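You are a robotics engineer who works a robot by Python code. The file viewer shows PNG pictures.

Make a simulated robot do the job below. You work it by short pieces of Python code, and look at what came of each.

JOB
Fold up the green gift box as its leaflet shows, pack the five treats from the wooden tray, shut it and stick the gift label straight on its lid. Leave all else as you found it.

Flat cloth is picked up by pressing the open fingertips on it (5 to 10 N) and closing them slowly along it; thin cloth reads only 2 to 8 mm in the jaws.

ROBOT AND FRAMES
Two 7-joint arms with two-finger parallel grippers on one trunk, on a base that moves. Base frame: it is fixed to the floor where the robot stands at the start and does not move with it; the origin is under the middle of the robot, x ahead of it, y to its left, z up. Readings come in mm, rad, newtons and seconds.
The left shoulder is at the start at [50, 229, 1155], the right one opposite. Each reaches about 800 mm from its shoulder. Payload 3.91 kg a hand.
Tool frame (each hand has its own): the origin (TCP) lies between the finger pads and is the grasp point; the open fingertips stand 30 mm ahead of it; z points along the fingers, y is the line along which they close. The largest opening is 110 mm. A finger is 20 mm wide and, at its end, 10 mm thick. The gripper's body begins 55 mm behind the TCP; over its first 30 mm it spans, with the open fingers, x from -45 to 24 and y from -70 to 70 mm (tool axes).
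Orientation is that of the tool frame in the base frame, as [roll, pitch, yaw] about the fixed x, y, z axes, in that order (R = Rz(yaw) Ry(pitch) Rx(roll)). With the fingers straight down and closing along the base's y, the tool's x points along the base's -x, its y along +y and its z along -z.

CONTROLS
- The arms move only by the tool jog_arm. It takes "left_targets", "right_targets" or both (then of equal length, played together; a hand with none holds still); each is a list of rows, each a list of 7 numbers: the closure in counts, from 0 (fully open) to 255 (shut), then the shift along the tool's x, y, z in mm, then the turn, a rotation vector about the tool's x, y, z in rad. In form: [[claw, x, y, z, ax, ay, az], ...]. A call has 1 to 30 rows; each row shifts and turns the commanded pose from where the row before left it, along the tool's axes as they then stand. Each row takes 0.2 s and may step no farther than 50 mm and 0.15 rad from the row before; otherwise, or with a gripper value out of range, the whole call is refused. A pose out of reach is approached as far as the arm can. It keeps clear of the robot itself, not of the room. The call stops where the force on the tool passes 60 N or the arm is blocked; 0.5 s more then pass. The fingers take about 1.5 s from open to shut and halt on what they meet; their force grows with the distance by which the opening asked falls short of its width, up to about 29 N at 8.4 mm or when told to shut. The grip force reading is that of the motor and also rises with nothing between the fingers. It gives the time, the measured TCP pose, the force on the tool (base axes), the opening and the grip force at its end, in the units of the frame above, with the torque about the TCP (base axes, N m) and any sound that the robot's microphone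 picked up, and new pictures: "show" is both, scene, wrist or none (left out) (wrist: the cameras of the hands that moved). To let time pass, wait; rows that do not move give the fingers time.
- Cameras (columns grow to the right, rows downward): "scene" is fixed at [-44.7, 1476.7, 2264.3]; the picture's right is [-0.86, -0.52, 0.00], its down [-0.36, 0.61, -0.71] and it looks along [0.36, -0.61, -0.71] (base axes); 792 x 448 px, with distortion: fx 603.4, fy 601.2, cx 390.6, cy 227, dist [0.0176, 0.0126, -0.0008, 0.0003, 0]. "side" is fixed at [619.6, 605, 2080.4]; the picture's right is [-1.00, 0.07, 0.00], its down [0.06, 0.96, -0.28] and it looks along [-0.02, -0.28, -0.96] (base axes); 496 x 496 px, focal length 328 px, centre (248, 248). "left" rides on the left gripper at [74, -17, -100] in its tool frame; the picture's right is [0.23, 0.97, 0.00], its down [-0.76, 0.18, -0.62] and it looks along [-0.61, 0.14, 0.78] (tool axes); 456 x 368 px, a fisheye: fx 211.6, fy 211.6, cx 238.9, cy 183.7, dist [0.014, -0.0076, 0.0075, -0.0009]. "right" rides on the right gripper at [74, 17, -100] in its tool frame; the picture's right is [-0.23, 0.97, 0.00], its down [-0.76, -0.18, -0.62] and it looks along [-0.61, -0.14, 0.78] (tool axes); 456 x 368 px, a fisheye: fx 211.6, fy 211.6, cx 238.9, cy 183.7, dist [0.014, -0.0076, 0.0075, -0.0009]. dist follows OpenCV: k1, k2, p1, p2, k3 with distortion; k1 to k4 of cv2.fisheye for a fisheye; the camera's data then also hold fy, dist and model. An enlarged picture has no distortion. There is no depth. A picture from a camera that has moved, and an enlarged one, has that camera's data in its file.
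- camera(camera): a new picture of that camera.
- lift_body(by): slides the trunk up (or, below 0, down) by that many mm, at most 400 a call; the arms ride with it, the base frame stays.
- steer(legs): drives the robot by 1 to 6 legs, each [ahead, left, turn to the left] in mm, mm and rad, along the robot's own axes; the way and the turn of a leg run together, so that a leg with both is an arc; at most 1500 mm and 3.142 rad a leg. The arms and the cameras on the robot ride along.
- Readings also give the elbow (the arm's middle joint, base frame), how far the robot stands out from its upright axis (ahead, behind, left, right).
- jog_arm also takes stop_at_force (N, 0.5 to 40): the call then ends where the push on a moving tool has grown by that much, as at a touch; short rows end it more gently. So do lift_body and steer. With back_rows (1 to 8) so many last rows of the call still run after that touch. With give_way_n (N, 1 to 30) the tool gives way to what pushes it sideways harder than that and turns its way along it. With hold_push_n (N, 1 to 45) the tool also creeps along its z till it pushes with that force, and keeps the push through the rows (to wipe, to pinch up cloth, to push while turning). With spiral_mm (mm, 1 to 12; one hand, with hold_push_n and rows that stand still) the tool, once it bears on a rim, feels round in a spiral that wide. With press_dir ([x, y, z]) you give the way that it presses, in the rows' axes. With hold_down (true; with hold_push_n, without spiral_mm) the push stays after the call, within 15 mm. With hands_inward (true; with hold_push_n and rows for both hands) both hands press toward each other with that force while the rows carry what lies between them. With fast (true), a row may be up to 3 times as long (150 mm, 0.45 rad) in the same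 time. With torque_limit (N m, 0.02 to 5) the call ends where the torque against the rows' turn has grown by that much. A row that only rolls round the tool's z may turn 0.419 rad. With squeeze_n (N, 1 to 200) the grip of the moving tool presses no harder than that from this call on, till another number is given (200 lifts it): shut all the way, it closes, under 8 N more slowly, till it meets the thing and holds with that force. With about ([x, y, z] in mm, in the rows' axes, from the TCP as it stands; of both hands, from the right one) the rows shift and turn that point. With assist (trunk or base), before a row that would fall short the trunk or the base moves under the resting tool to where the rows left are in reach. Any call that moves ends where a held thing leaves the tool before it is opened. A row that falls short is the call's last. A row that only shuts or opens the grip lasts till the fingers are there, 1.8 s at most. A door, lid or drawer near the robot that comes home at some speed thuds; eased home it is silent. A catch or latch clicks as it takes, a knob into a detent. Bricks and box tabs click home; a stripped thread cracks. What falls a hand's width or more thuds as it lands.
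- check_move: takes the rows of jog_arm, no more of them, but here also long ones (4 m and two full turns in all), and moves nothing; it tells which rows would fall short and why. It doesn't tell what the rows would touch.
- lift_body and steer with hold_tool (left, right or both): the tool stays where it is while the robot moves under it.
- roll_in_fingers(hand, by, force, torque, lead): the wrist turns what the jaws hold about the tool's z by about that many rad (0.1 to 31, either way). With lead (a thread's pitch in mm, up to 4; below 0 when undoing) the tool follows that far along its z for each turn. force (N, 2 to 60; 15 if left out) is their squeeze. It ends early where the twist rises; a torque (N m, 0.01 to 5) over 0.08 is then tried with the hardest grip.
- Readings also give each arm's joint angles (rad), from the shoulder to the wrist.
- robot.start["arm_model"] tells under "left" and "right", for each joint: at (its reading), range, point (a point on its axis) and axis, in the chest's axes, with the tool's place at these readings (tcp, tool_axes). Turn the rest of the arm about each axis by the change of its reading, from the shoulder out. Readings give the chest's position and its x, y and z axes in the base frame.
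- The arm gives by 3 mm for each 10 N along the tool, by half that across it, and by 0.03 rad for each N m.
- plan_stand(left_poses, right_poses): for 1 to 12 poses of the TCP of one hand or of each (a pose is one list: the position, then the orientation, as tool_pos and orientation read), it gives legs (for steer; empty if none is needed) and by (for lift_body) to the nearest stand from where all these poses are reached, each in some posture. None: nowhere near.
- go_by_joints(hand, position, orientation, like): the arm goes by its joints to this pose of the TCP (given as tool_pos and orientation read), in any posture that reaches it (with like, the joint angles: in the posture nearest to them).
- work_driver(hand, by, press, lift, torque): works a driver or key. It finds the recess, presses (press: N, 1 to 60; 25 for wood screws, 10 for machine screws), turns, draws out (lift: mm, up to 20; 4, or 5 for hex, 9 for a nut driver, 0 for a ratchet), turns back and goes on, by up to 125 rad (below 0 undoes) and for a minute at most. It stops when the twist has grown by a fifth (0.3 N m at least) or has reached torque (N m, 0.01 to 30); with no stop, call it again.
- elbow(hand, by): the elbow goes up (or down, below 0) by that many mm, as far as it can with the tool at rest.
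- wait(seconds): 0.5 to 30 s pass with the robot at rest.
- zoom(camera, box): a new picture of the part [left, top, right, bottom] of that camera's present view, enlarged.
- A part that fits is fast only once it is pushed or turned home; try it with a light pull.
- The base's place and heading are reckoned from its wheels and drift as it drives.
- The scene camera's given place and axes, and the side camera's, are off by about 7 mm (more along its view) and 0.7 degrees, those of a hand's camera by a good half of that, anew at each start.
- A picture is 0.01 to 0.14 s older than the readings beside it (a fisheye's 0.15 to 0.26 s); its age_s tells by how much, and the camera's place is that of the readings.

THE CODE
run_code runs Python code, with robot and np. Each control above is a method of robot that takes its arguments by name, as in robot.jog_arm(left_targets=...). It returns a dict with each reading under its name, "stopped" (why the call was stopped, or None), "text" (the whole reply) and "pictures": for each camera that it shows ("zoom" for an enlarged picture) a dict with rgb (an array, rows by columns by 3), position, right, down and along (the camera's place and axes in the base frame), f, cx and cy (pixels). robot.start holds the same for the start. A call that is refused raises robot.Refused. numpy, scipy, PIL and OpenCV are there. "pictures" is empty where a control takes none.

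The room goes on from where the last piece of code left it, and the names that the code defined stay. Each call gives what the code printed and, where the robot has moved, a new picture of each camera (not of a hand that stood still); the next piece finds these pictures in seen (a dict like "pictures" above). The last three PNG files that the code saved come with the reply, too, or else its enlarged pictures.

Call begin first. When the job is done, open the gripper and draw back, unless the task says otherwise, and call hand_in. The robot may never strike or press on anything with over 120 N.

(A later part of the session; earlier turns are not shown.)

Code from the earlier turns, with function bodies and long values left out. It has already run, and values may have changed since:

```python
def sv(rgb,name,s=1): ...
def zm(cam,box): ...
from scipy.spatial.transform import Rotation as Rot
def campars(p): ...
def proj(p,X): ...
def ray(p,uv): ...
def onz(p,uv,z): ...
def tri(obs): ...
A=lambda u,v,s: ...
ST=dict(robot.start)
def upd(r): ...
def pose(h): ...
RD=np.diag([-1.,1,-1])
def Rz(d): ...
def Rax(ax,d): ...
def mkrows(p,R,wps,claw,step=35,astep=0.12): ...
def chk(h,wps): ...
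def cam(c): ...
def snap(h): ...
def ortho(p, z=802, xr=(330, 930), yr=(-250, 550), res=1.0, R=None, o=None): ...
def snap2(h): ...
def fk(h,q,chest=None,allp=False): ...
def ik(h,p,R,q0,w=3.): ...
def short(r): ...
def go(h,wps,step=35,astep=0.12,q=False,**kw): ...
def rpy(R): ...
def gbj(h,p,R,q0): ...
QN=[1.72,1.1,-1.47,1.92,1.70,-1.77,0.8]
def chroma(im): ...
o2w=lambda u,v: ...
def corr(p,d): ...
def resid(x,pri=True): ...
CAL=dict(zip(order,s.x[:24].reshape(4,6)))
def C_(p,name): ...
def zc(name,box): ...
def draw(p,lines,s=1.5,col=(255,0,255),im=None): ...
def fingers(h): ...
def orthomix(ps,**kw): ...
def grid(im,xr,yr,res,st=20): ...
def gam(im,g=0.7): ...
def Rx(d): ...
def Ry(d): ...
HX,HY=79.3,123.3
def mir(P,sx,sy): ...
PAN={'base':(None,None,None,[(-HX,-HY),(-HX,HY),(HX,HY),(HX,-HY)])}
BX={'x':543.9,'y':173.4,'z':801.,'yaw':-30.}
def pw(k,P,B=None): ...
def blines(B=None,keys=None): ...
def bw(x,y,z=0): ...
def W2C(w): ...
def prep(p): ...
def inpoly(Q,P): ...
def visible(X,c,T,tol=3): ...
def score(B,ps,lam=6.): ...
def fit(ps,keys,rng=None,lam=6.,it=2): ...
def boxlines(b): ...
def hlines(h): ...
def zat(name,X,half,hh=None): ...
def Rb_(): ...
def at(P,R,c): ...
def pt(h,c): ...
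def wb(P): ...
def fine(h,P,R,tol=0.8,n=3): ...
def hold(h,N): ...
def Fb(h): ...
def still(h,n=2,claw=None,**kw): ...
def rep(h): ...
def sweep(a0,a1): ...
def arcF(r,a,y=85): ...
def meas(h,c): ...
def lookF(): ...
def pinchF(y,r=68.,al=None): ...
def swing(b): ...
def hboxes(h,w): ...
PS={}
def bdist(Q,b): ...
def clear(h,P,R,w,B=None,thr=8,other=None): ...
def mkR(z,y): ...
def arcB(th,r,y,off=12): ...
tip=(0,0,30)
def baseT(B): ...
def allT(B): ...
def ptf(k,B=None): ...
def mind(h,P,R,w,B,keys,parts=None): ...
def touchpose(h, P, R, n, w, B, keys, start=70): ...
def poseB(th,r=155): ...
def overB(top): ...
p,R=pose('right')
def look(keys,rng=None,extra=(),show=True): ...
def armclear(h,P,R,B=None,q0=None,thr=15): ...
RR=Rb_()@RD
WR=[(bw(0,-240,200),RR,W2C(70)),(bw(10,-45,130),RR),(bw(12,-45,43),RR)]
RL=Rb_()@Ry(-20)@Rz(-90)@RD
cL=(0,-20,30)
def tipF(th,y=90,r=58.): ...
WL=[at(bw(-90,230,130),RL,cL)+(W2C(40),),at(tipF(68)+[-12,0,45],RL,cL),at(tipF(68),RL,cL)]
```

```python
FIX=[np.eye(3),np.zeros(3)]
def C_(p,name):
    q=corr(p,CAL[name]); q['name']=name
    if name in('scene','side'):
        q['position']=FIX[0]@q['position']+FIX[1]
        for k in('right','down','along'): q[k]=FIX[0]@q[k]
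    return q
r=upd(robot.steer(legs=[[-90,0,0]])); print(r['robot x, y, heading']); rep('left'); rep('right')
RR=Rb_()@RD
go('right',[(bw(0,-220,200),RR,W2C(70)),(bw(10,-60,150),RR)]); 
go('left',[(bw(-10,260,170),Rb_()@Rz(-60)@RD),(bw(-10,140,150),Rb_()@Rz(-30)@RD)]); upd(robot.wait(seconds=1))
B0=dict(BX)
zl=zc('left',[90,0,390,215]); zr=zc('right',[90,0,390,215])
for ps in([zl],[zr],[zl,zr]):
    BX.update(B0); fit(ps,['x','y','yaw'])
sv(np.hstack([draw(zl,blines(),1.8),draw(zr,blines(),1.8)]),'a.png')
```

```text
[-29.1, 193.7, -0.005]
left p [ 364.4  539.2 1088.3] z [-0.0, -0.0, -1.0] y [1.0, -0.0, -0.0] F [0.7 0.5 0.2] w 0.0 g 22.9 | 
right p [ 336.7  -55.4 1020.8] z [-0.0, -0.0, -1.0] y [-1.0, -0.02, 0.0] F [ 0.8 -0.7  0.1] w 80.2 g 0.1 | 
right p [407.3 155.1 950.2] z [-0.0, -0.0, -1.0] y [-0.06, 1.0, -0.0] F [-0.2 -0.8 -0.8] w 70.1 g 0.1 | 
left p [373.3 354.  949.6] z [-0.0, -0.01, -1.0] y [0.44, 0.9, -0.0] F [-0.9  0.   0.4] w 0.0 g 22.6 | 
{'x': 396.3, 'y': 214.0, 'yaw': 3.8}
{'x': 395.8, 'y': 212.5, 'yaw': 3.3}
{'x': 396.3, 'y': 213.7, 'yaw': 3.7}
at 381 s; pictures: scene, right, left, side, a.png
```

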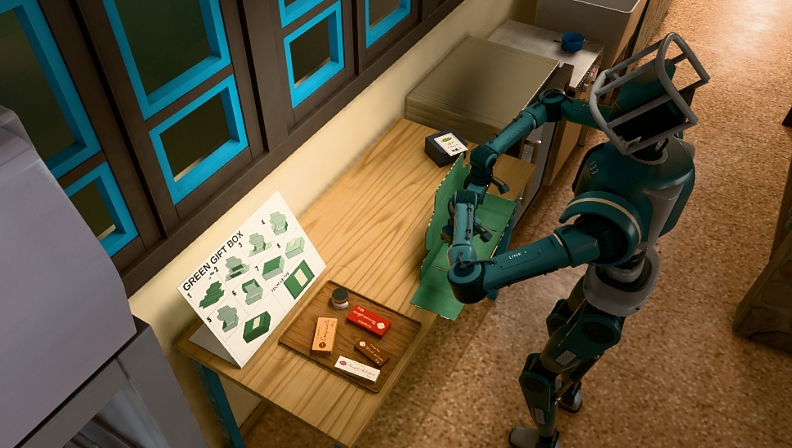

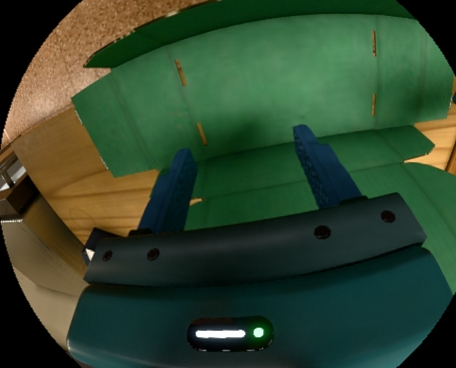

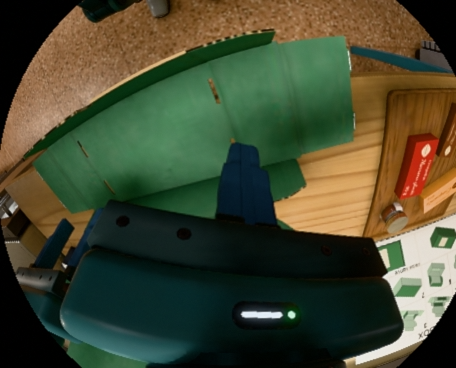

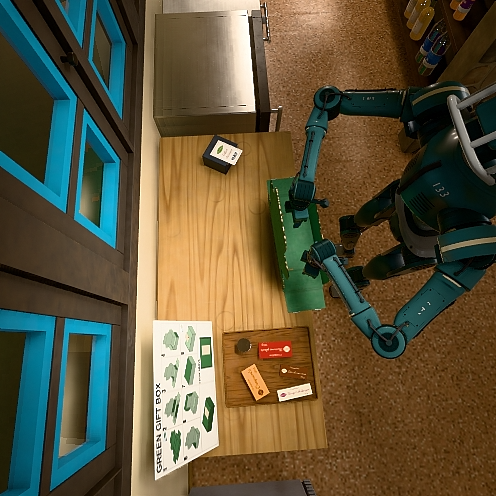

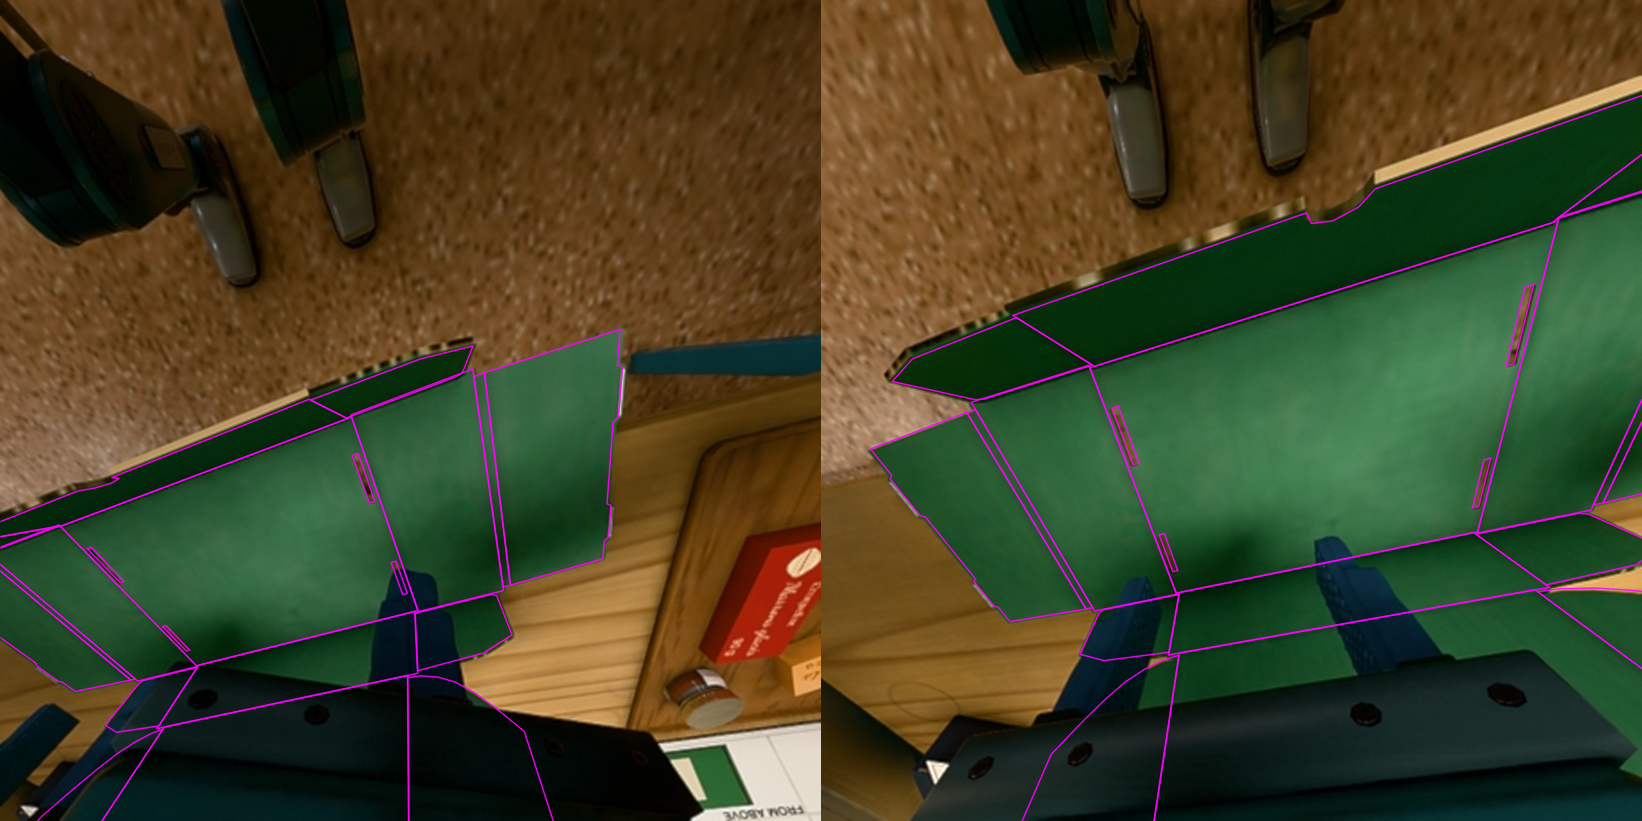

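```python
FIX[1]=np.array([1.6,-0.7,0]); BX.update(x=396.1,y=213.6,yaw=3.7)
RR=Rb_()@RD
go('right',[(bw(12,-45,43),RR)],q=True); fine('right',bw(12,-45,43),RR); hold('right',24)
RL=Rb_()@Ry(-20)@Rz(-90)@RD; cL=(0,-20,30)
WL=[at(bw(-90,130,125),RL,cL)+(W2C(40),),at(tipF(68)+[-12,0,45],RL,cL),at(tipF(68),RL,cL)]
r=chk('left',WL+[at(tipF(t),RL,cL) for t in(90,110,131)])
if 'every row' in r['text']:
    go('left',WL[:2]); fine('left',*WL[1]); go('left',WL[2:],step=10,stop_at_force=4)
    def overF(top):
        go('left',[at(tipF(t),RL,cL) for t in list(np.arange(72,top-2,8))+[top]],step=10); still('left',1); print(wb(pt('left',cL)),Fb('left'))
        go('left',[at(tipF(t),RL,cL) for t in np.arange(top-8,74,-8)],step=10); upd(robot.wait(seconds=0.7))
        zl=zc('left',[150,0,350,210]); zr=zc('right',[90,0,390,215]); _=look(['x','y','yaw','F'],{'F':(76,100,2)},extra=[zl,zr],show=False); sv(np.hstack([draw(zl,blines(),1.8),draw(zr,blines(),1.8)]),'a.png')
    overF(129)
```

```text
right p [412.  170.  832.8] z [0.0, -0.0, -1.0] y [-0.07, 1.0, -0.0] F [-0.3 -0.1  1. ] w 70.1 g 0.0 | stopped in row 5 (right hand): touch
right p [412.  170.1 832.6] z [0.0, -0.0, -1.0] y [-0.07, 1.0, -0.0] F [-4.2 -6.7 23.7] w 70.1 g 0.3 | 
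every row is in reach
left p [288.2 295.2 935.1] z [0.34, 0.02, -0.94] y [0.94, 0.06, 0.34] F [ 0.8 -0.4  0.7] w 39.7 g 0.2 | 
left p [295.4 297.7 889.8] z [0.34, 0.02, -0.94] y [0.94, 0.06, 0.34] F [-0.4  0.   0.1] w 39.7 g 0.0 | 
left p [354.7 300.9 883.8] z [0.34, 0.02, -0.94] y [0.94, 0.06, 0.34] F [-3.1 -0.7  1.3] w 40.4 g 1.4 | 
[-44.23  89.56  48.77] [-3.35  0.82  1.8 ]
left p [309.5 297.8 891.2] z [0.35, 0.02, -0.94] y [0.94, 0.06, 0.35] F [ 0.3  0.3 -0.8] w 39.7 g 0.0 | 
{'x': 396.8, 'y': 213.8, 'yaw': 3.6, 'F': 87.6}
at 401 s; pictures: scene, right, left, side, a.png
```

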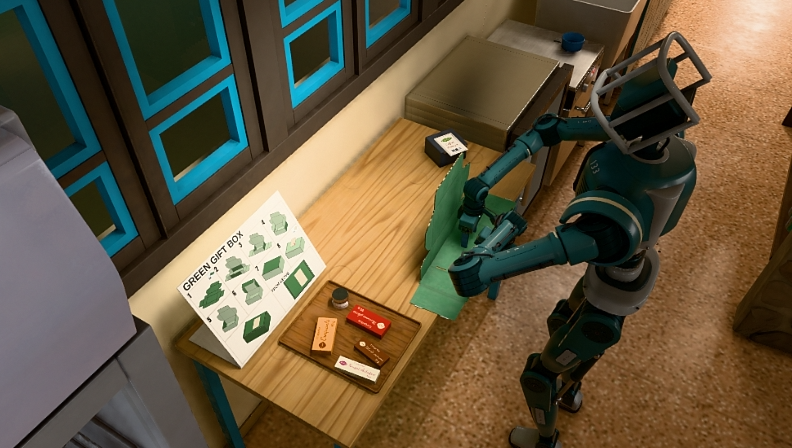

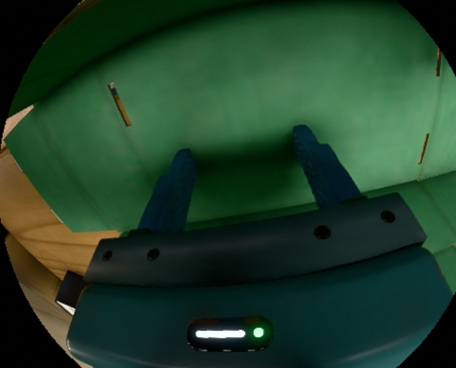

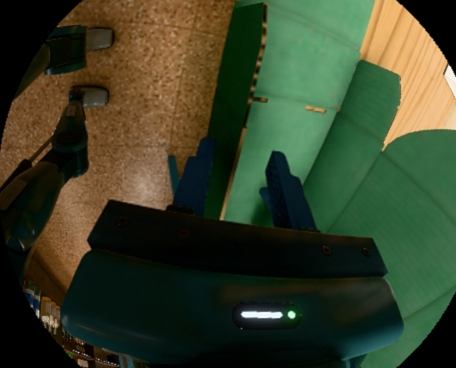

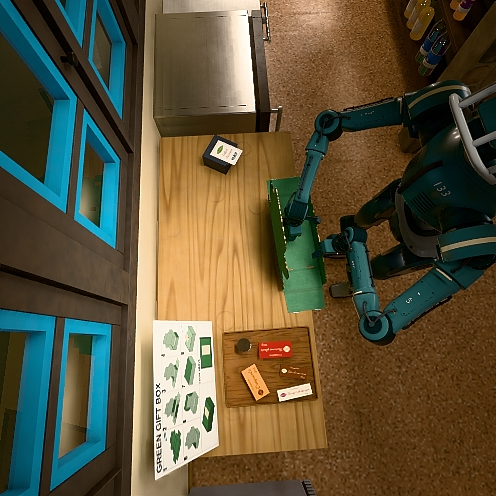

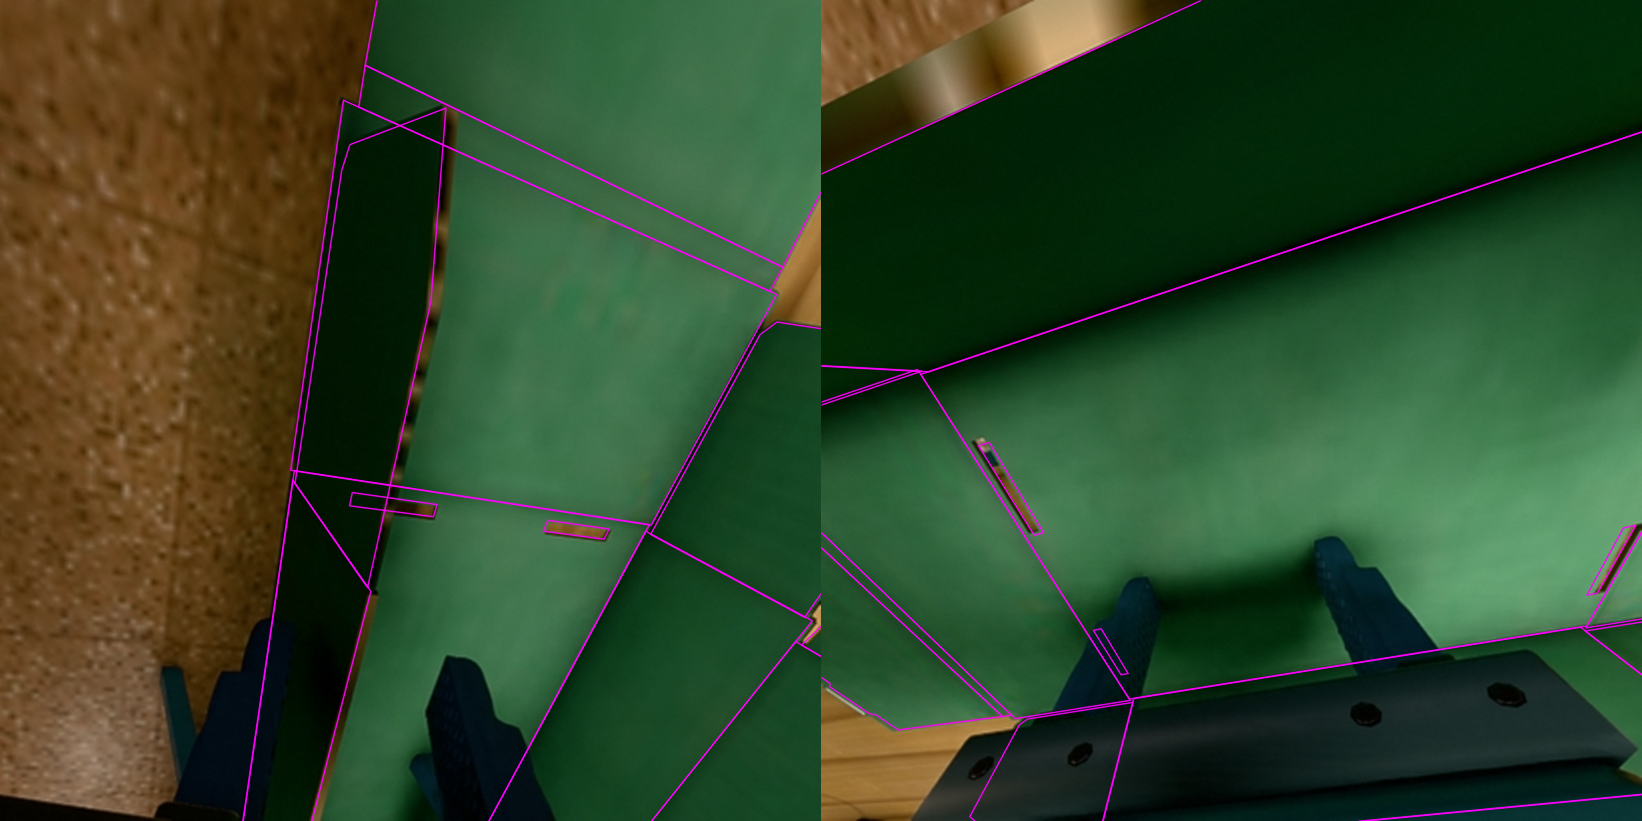

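```python
def earB(h,ph,r=55,z=22):
    sy=1 if h=='left' else -1; k='eB'+('L' if sy>0 else 'R'); a=np.radians(ph)
    e=np.array([-np.sin(a),sy*np.cos(a),0]); n=np.array([-np.cos(a),-sy*np.sin(a),0])
    az=np.radians(np.interp(ph,[0,60,90,140],[-22,-5,8,35])); hd=np.array([np.sin(az),-sy*np.cos(az),0])
    R=Rb_()@mkR(hd*0.74+[0,0,-0.67],np.array([-sy*np.cos(az),-np.sin(az),0]))
    B={**BX,k:ph}; P=at(bw(HX,sy*120.3,z)+Rb_()@e*r,R,tip)[0]
    return touchpose(h,P,R,Rb_()@n,0,B,[k],start=30),R,B
def earF(h,ph,r=55,z=22):
    sy=1 if h=='left' else -1; k='eF'+('L' if sy>0 else 'R'); a=np.radians(ph)
    e=np.array([np.sin(a),sy*np.cos(a),0]); n=np.array([np.cos(a),-sy*np.sin(a),0])
    al=np.radians(20); az=np.radians(np.interp(ph,[0,90,140],[0,0,-25]))*sy
    R=Rb_()@mkR(n*np.sin(al)+[0,0,-np.cos(al)],[-np.sin(az),np.cos(az),0])
    B={**BX,k:ph}; P=at(bw(-HX,sy*120.3,z)+Rb_()@e*r,R,tip)[0]
    return touchpose(h,P,R,Rb_()@n,0,B,[k],start=30),R,B
oth=pose('right')+(70,); q=np.array(QN)
for ph in(-15,0,30,60,90,110,125,140):
    P,R,B=earB('left',ph); print(ph,wb(P+30*R[:,2]),np.round(R[:,0],2),clear('left',P,R,0,B,other=oth),armclear('left',P,R,B,q))
for ph in(-15,0,30,60,90,110,125,140):
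    P,R,B=earF('left',ph); B['eBL']=90; print(ph,wb(P+30*R[:,2]),np.round(R[:,0],2),clear('left',P,R,0,B,other=oth),armclear('left',P,R,B,q))
```

```text
-15 [110.65 168.84  22.  ] [-0.21 -0.64  0.74] tip+/eBL:5 fin+/eBL:0 IK5
0 [ 93.39 175.3   22.  ] [-0.21 -0.64  0.74] tip+/eBL:1 fin+/eBL:0 
30 [ 62.38 174.04  22.  ] [-0.12 -0.66  0.74] tip+/eBL:0 tip-/eBL:6 fin+/eBL:6 
60 [ 37.22 157.41  22.  ] [-0.02 -0.67  0.74] tip+/eBL:0 tip-/eBL:3 cam/dL:1 
90 [ 24.3  128.65  22.  ] [ 0.13 -0.66  0.74] tip+/eBL:0 tip-/eBL:1 
110 [ 24.89 108.99  22.  ] [ 0.26 -0.62  0.74] tip+/eBL:1 tip-/eBL:0 
125 [29.23 95.91 22.  ] [ 0.34 -0.58  0.74] tip+/eBL:2 tip-/eBL:0 
140 [36.42 84.49 22.  ] [ 0.42 -0.52  0.74] tip+/eBL:3 tip-/eBL:0 
-15 [-105.81  170.14   22.  ] [-0.94 -0.06 -0.33] tip+/eFL:0 tip-/eFL:3 fin+/eFL:6 
0 [-89.99 175.3   22.  ] [-0.94 -0.06 -0.34] tip+/eFL:0 tip-/eFL:0 fin+/eFL:7 fin-/eFL:7 
30 [-62.86 174.32  22.  ] [-0.95 -0.06 -0.3 ] tip+/eFL:2 tip-/eFL:0 fin-/eFL:3 
60 [-38.67 159.92  22.  ] [-0.98 -0.06 -0.18] tip+/eFL:8 tip-/eFL:0 fin-/eFL:3 
90 [-24.3 131.1  22. ] [-1.   -0.06 -0.  ] tip-/eFL:0 fin-/eFL:2 
110 [-23.56 112.65  22.  ] [-0.99  0.11  0.06] tip-/eFL:0 fin-/eFL:3 
125 [-27.76  98.01  22.  ] [-0.96  0.24  0.11] tip+/eFL:8 tip-/eFL:0 fin-/eFL:3 
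140 [-35.19  85.52  22.  ] [-0.92  0.36  0.15] tip+/eFL:7 tip-/eFL:0 fin-/eFL:3
at 401 s; pictures: none, as the robot has not moved
```

```python
def earB(h,ph,r=55,z=22):
    sy=1 if h=='left' else -1; k='eB'+('L' if sy>0 else 'R'); a=np.radians(ph)
    e=np.array([-np.sin(a),sy*np.cos(a),0]); n=np.array([-np.cos(a),-sy*np.sin(a),0])
    az=np.radians(np.interp(ph,[-10,10,60,90,140],[-8,-14,5,14,35])); hd=np.array([np.sin(az),-sy*np.cos(az),0])
    R=Rb_()@mkR(hd*0.8+[0,0,-0.6],np.array([-sy*np.cos(az),-np.sin(az),0]))
    B={**BX,k:ph}; P=at(bw(HX,sy*120.3,z)+Rb_()@e*r,R,tip)[0]
    return touchpose(h,P,R,Rb_()@n,0,B,[k],start=30),R,B
for ph in(-8,0,15,30,45,60,75,90,110,125,140):
    P,R,B=earB('left',ph); print(ph,wb(P+30*R[:,2]),clear('left',P,R,0,B,other=oth,thr=12),armclear('left',P,R,B,q))
P,RE,B=earB('left',-8); p,R=pose('left'); Yb=Rb_()[:,1]
W=[(p-R[:,2]*50,R),(bw(-50,260,170),Rz(-40)@RD,255),(bw(0,310,160),Rz(70)@RD),(P+Yb*50+[0,0,50],RE),(P+Yb*45+[0,0,8],RE),(P,RE)]
def pathclear(h,W,w,B=None,other=None,n=4,thr=8):
    p,R=pose(h); out=set()
    for i,x in enumerate(W):
        R1=x[1]; rv=Rot.from_matrix(R.T@R1).as_rotvec()
        for f in np.linspace(0,1,n+1)[1:]:
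            c=clear(h,p+(np.array(x[0])-p)*f,R@Rot.from_rotvec(rv*f).as_matrix(),w,B,thr,other)
            if c: print(' seg',i,round(f,2),c)
        p,R=np.array(x[0],float),R1
pathclear('left',W,0,other=oth)
chk('left',W+[earB('left',t)[:2] for t in(30,60,90,140)])
```

```text
-8 [106.36 172.04  22.  ] tip+/eBL:7 fin+/eBL:0 
0 [ 95.58 175.3   22.  ] tip+/eBL:4 fin+/eBL:0 
15 [ 78.12 176.92  22.  ] tip+/eBL:0 tip-/eBL:9 fin+/eBL:2 tip+/oL:11 tip-/oL:11 
30 [ 61.87 173.75  22.  ] tip+/eBL:0 tip-/eBL:6 fin+/eBL:4 tip+/oL:11 tip-/oL:11 
45 [ 49.23 168.01  22.  ] tip+/eBL:0 tip-/eBL:7 fin+/eBL:9 tip+/oL:11 tip-/oL:11 
60 [ 37.9  158.59  22.  ] tip+/eBL:0 tip-/eBL:6 tip+/oL:11 tip-/oL:11 
75 [ 28.84 144.47  22.  ] tip+/eBL:0 tip-/eBL:3 tip+/oL:11 tip-/oL:11 
90 [ 24.3  128.93  22.  ] tip+/eBL:0 tip-/eBL:1 tip+/oL:11 tip-/oL:11 
110 [ 25.11 108.39  22.  ] tip+/base:11 tip-/base:11 body/eFL:9 tip+/eBL:0 tip-/eBL:0 
125 [29.7  95.25 22.  ] tip+/base:11 tip-/base:11 body/eFL:3 tip+/eBL:1 tip-/eBL:0 
140 [36.95 84.04 22.  ] tip+/base:11 tip-/base:11 body/eFL:2 tip+/eBL:3 tip-/eBL:0 
 seg 0 0.25 tip+/F:4 tip-/F:-6
 seg 0 0.5 tip+/F:6 tip-/F:4
every row is in reach
at 401 s; pictures: scene, side
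```

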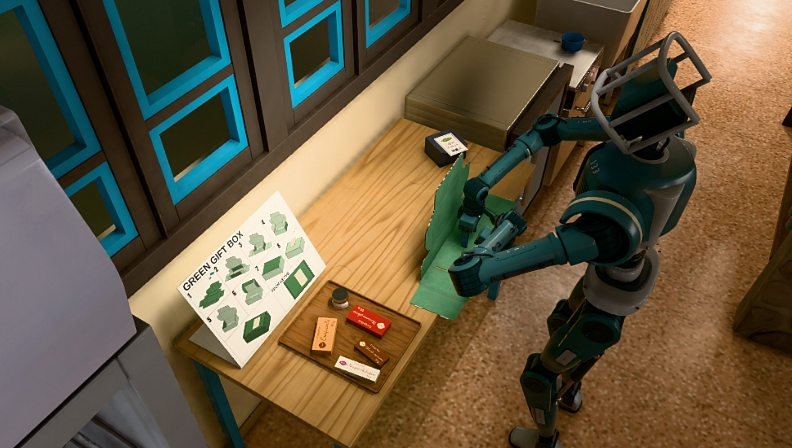

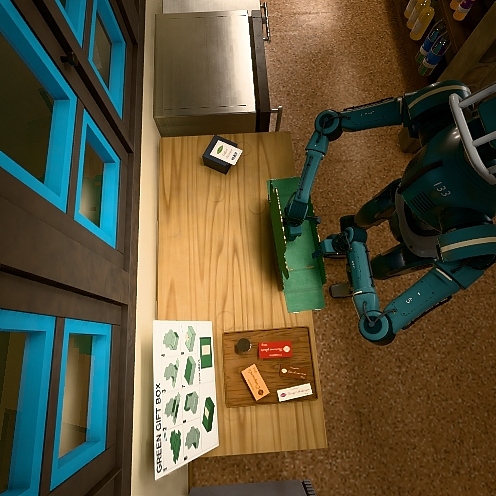

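```python
def earB(h,ph,r=55,z=22):
    sy=1 if h=='left' else -1; k='eB'+('L' if sy>0 else 'R'); a=np.radians(ph)
    e=np.array([-np.sin(a),sy*np.cos(a),0]); n=np.array([-np.cos(a),-sy*np.sin(a),0])
    az=np.radians(np.interp(ph,[-10,10,60,90,140],[-8,-14,5,14,27])); hd=np.array([np.sin(az),-sy*np.cos(az),0])
    R=Rb_()@mkR(hd*0.8+[0,0,-0.6],np.array([-sy*np.cos(az),-np.sin(az),0]))
    B={**BX,k:ph}; P=at(bw(HX,sy*120.3,z)+Rb_()@e*r,R,tip)[0]
    return touchpose(h,P,R,Rb_()@n,0,B,[k],start=30),R,B
for ph in(110,125,140):
    P,R,B=earB('left',ph); print(ph,clear('left',P,R,0,B,other=oth,thr=10))
go('left',W[:5]); fine('left',*W[4]); r=go('left',W[5:],step=12,stop_at_force=4)
for phs in([0,10,20,30],[40,50,60,70],[80,90,100,110],[120,130]):
    if short(r): break
    r=go('left',[earB('left',t)[:2] for t in phs],step=15,q=True,stop_at_force=8); upd(robot.wait(seconds=0.5)); print(phs[-1],Fb('left'))
sv(gam(zc('left',[130,20,350,220])['rgb']),'c.png',1.5)
go('left',[earB('left',t)[:2] for t in(120,105,90,75,60)],step=15); upd(robot.wait(seconds=0.7))
zl=zc('left',[130,20,350,220]); _=look(['eBL','B'],{'eBL':(50,130,3)},extra=[zl],show=False); sv(draw(zl,blines(),1.8),'a.png'); sv(draw(_[0],blines(),1.5),'b.png')
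```

```text
110 tip+/eBL:0 tip-/eBL:0
125 body/eFL:10 tip+/eBL:3 tip-/eBL:0
140 tip+/eBL:4 tip-/eBL:0
left p [494.3 462.1 847.9] z [-0.07, -0.8, -0.6] y [-1.0, 0.09, 0.0] F [ 0.7 -0.4 -0.6] w 0.0 g 22.8 | 
left p [494.6 414.4 840.3] z [-0.07, -0.8, -0.6] y [-1.0, 0.09, 0.0] F [ 0.7  0.3 -0.4] w 0.0 g 23.4 | 
30 [ 1.23 -1.18 -0.7 ]
70 [1.1  0.03 0.6 ]
110 [-0.58  0.34  0.7 ]
130 [-0.58  0.34  0.8 ]
left p [421.6 397.3 841.1] z [0.13, -0.79, -0.6] y [-0.99, -0.16, -0.01] F [ 0.  -0.5 -0.2] w 0.0 g 23.0 | 
{'eBL': 88.8, 'B': 85.4}
at 428 s; pictures: scene, left, side, c.png, a.png, b.png
```

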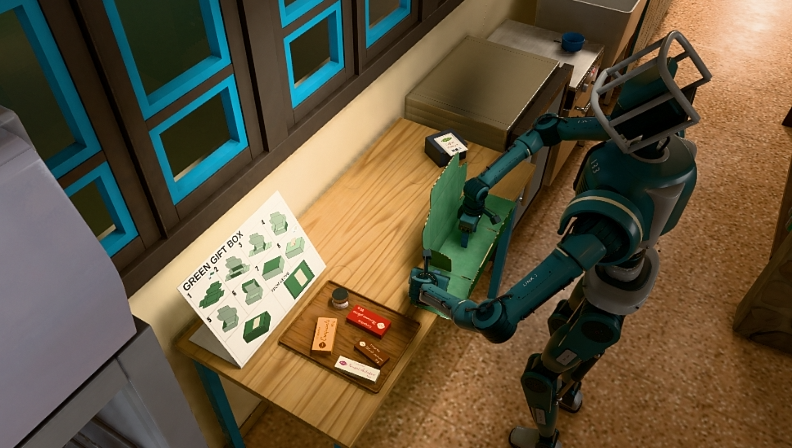

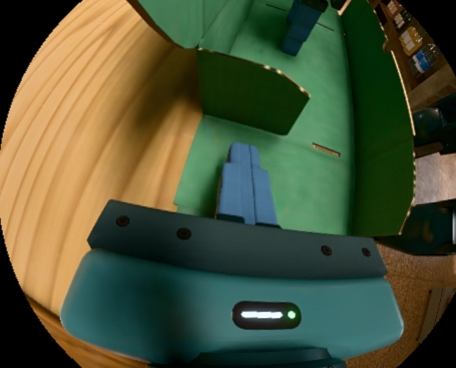

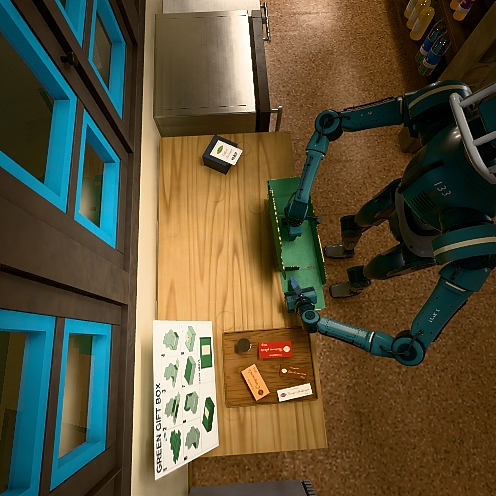

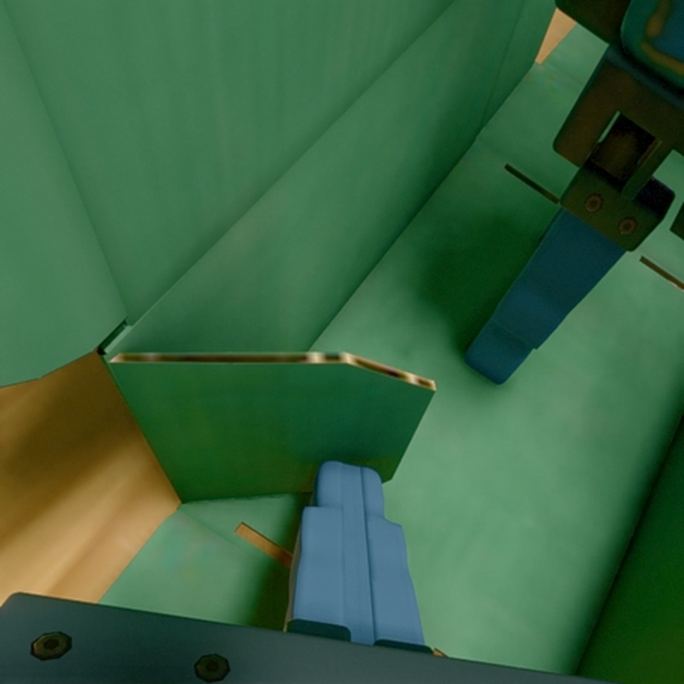

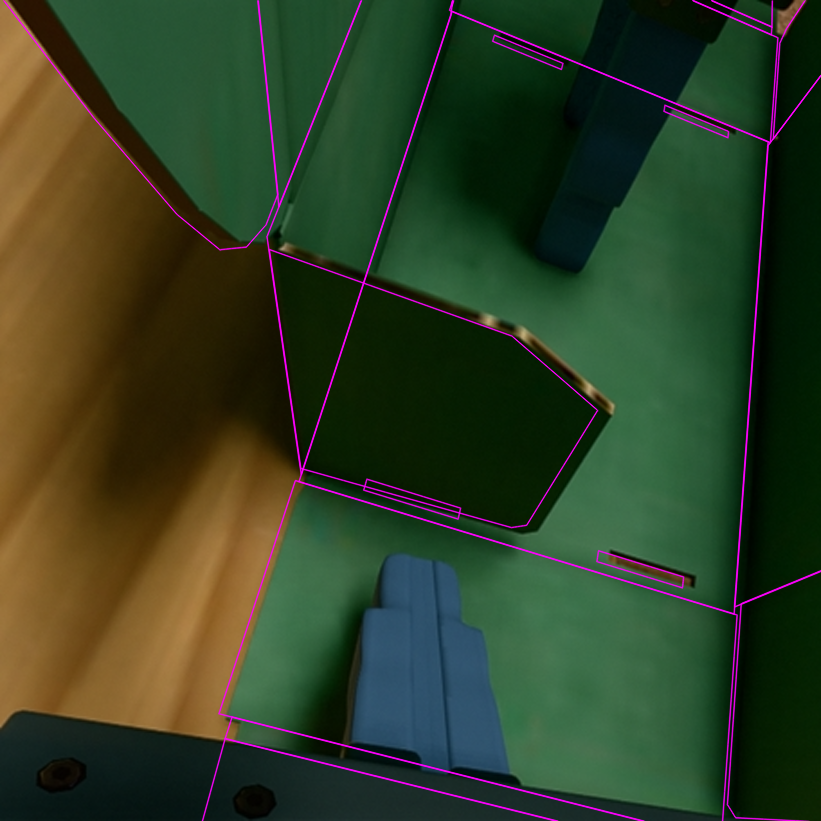

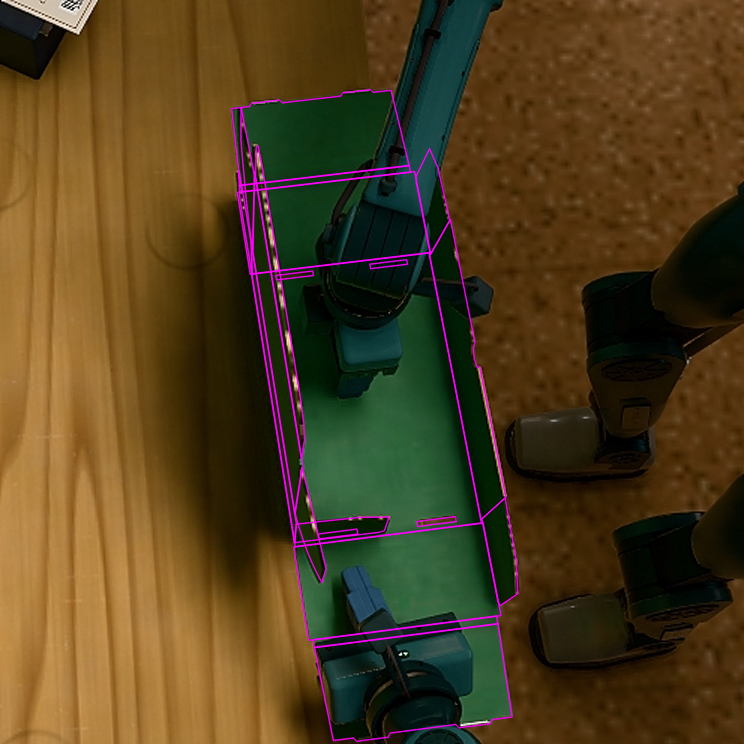

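```python
p,R=pose('left'); P,RE,B=earF('left',-12); Yb=Rb_()[:,1]; Xb=Rb_()[:,0]
W=[(p+Yb*60+[0,0,40],R),(bw(-20,260,150),Rz(60)@RD),(bw(-90,220,150),RE),(P-Xb*12+[0,0,85],RE),(P-Xb*5,RE)]
pathclear('left',W,0,other=oth)
r=chk('left',W+[earF('left',t)[:2] for t in(30,60,90,135)])
if 'every row' in r['text']:
    go('left',W[:4]); fine('left',*W[3]); r=go('left',W[4:],step=12,stop_at_force=4)
    if not short(r):
        r=go('left',[earF('left',t)[:2] for t in list(range(-10,121,10))+[126,130]],step=15,stop_at_force=8)
        go('left',[earF('left',t)[:2] for t in(120,105,90,75,60)],step=15); upd(robot.wait(seconds=0.7))
        zl=zc('left',[110,0,370,220]); _=look(['eFL','F','B','eBL'],{'eFL':(50,130,3)},extra=[zl],show=False); sv(draw(zl,blines(),1.8),'a.png'); sv(draw(_[0],blines(),1.5),'b.png')
```

```text
every row is in reach
left p [261.4 377.6 934.3] z [0.33, 0.09, -0.94] y [-0.08, 0.99, 0.07] F [0.1 0.5 0.5] w 0.0 g 23.2 | 
left p [269.3 374.6 849.6] z [0.33, 0.09, -0.94] y [-0.09, 0.99, 0.07] F [ 0.7 -0.2  1.1] w 0.0 g 22.7 | 
left p [367.7 312.7 850.2] z [-0.21, -0.27, -0.94] y [0.23, 0.92, -0.32] F [-0.2  2.  -1.1] w 0.0 g 22.8 | 
left p [342.7 380.2 851.3] z [0.19, -0.29, -0.94] y [-0.01, 0.96, -0.29] F [ 0.4 -0.8  0. ] w 0.0 g 22.5 | 
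{'eFL': 86.3, 'F': 87.8, 'B': 85.3, 'eBL': 87.9}
at 449 s; pictures: scene, left, side, a.png, b.png
```

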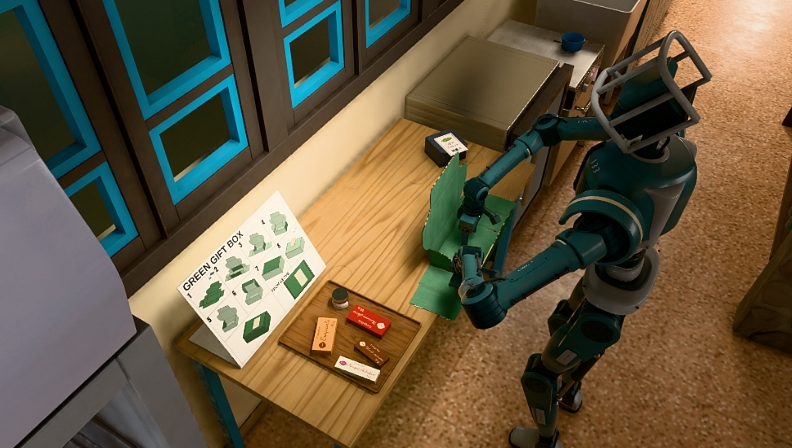

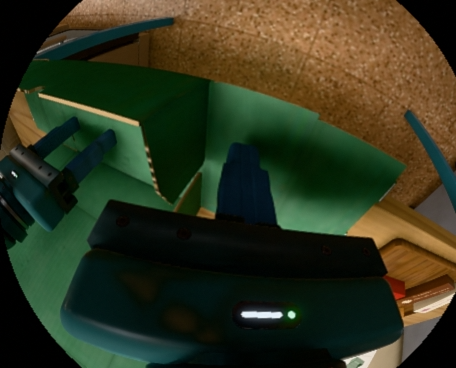

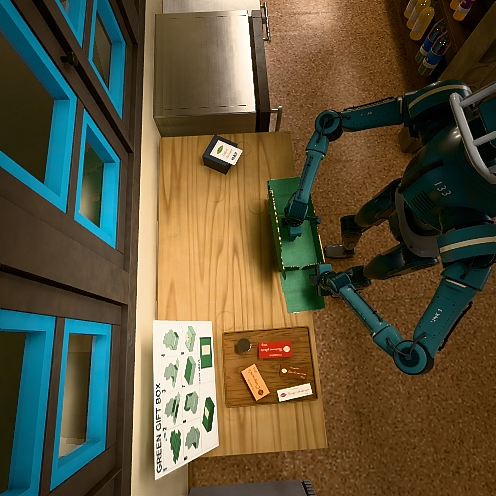

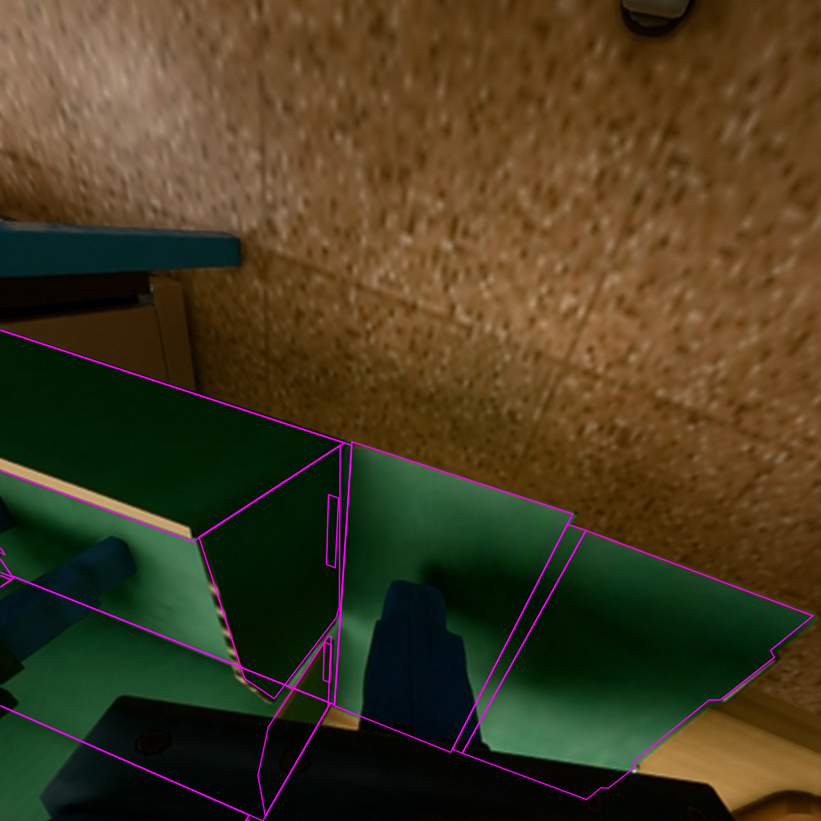

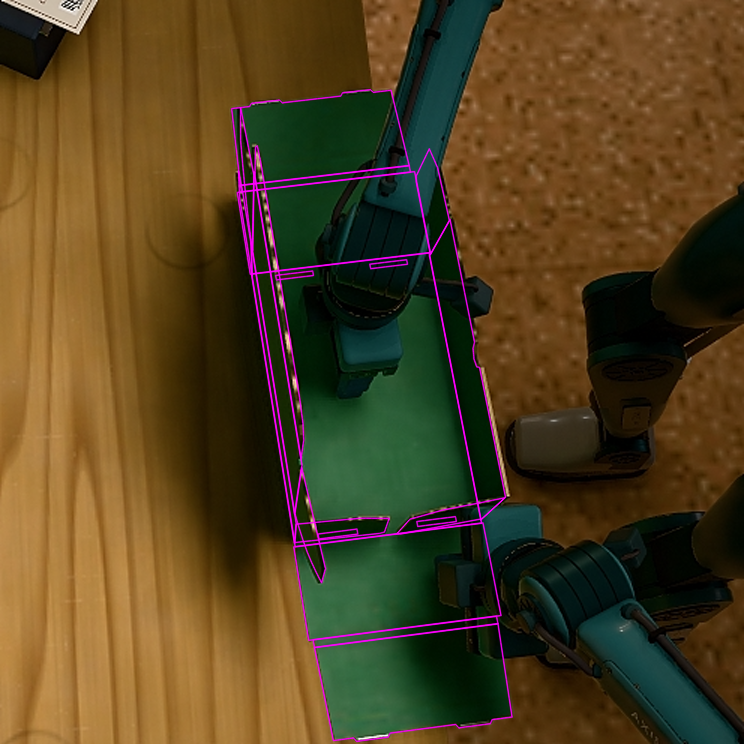

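```python
p,R=pose('right'); go('right',[(p+[0,0,100],R),(bw(0,-250,170),R,255)])
p,R=pose('left'); RLh=Rb_()@RD
go('left',[(p+[0,0,100],R),(bw(10,45,140),RLh,W2C(70)),(bw(12,45,43),RLh)],q=True); fine('left',bw(12,45,43),RLh); hold('left',24)
zs=zc('side',[195,125,255,185]); zz=zc('scene',[415,120,480,175]); sv(zs['rgb'],'a.png',1.5); sv(zz['rgb'],'b.png',1.3)
```

```text
right p [411.7 -35.7 960.4] z [-0.0, 0.0, -1.0] y [-0.07, 1.0, 0.0] F [-0.2 -0.8 -0.3] w 0.1 g 22.2 | 
left p [403.9 260.2 833.1] z [0.01, -0.0, -1.0] y [-0.06, 1.0, -0.0] F [-0.1  0.7  0.6] w 70.4 g 0.0 | stopped in row 4 (left hand): touch
left p [404.  260.1 832.8] z [0.01, -0.0, -1.0] y [-0.06, 1.0, -0.0] F [-4.8  6.4 24.6] w 70.4 g 0.0 |
at 460 s; pictures: scene, right, left, side, a.png, b.png
```

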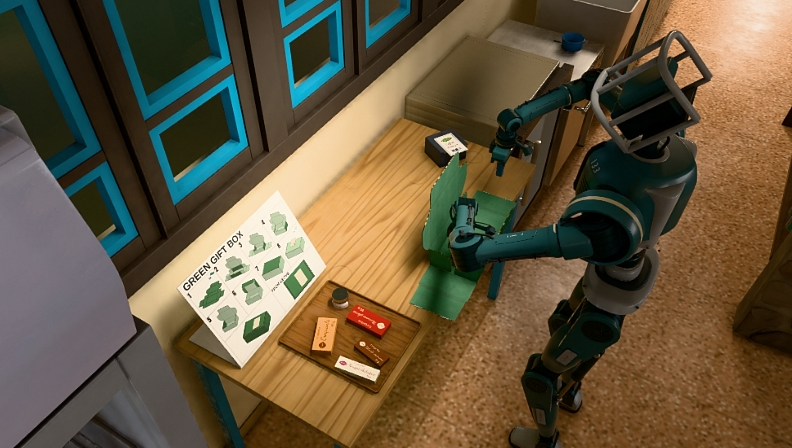

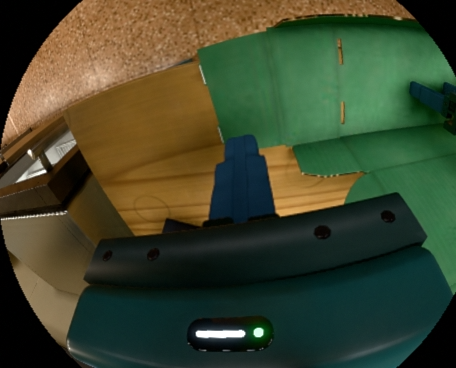

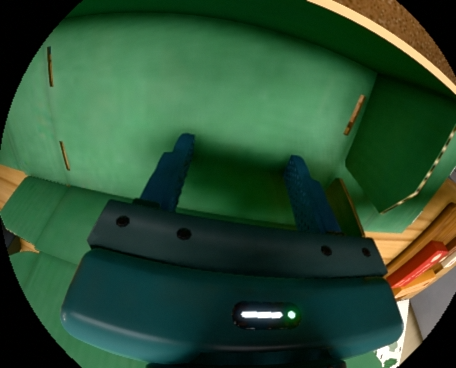

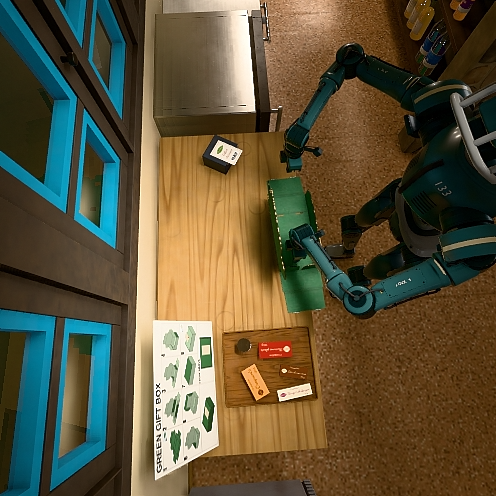

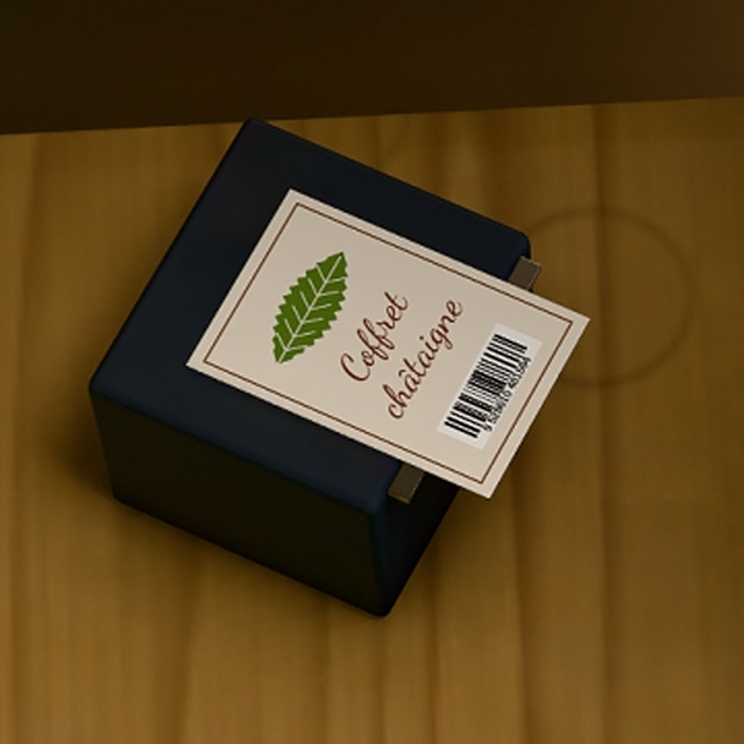

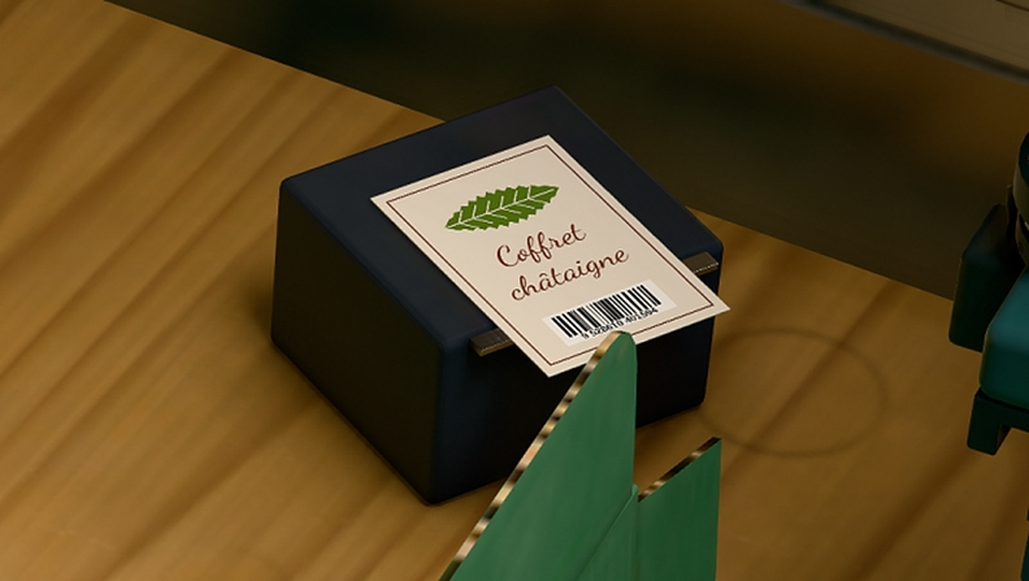

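```python
LAB=[]
for a,b in(((290,190),(549,135)),((186,366),(371,198)),((490,498),(549,376)),((590,319),(730,308))):
    X,e=tri([(zs,A(*a,1.5)),(zz,A(*b,1.3))]); LAB.append(X); print(X,e)
LAB=np.array(LAB); print(np.linalg.norm(LAB-np.roll(LAB,1,0),axis=1))
oth=pose('left')+(70,)
for ph in(-8,0,15,30,45,60,75,90,110,130):
    P,R,B=earB('right',ph); print(ph,np.round(P-190*R[:,2]),clear('right',P,R,0,B,other=oth,thr=10),armclear('right',P,R,B))
P,RE,B=earB('right',-8); p,R=pose('right'); Yb=Rb_()[:,1]
W=[(bw(0,-300,160),Rz(-70)@RD),(P-Yb*50+[0,0,50],RE),(P-Yb*45+[0,0,8],RE),(P,RE)]
pathclear('right',W,0,other=oth)
r=chk('right',W+[earB('right',t)[:2] for t in(30,60,90,130)])
```

```text
[ 683.1  -229.72  875.05] [0.5, 0.5]
[ 720.82 -163.31  875.54] [0.6, 0.6]
[ 621.49 -106.39  875.91] [0.3, 0.3]
[ 583.91 -172.31  876.03] [0.4, 0.4]
[114.61  76.38 114.48  75.88]
-8 [ 553. -123.  954.] tip-/eBR:7 fin-/eBR:0 IK13
0 [ 550. -125.  954.] tip-/eBR:4 fin-/eBR:0 IK11
15 [ 534. -128.  954.] tip+/eBR:8 tip-/eBR:0 fin-/eBR:1 
30 [ 503. -130.  954.] tip+/eBR:8 tip-/eBR:0 fin-/eBR:6 
45 [ 469. -126.  954.] tip+/eBR:5 tip-/eBR:0 fin-/eBR:8 
60 [ 440. -117.  954.] tip+/eBR:5 tip-/eBR:0 
75 [ 416. -103.  954.] tip+/eBR:4 tip-/eBR:0 
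90 [397. -86. 954.] tip+/eBR:2 tip-/eBR:0 
110 [382. -60. 954.] tip+/eBR:0 tip-/eBR:0 
130 [373. -38. 954.] tip+/eBR:0 tip-/eBR:2 
right hand would fall short: row 2, 3, 4 (row 2: the arm is stretched; short by 4.0 mm and 0.017 rad; another posture of the arm reaches the last pose; with assist the robot looks for a place from which the rows are in reach)
at 460 s; pictures: scene, side
```

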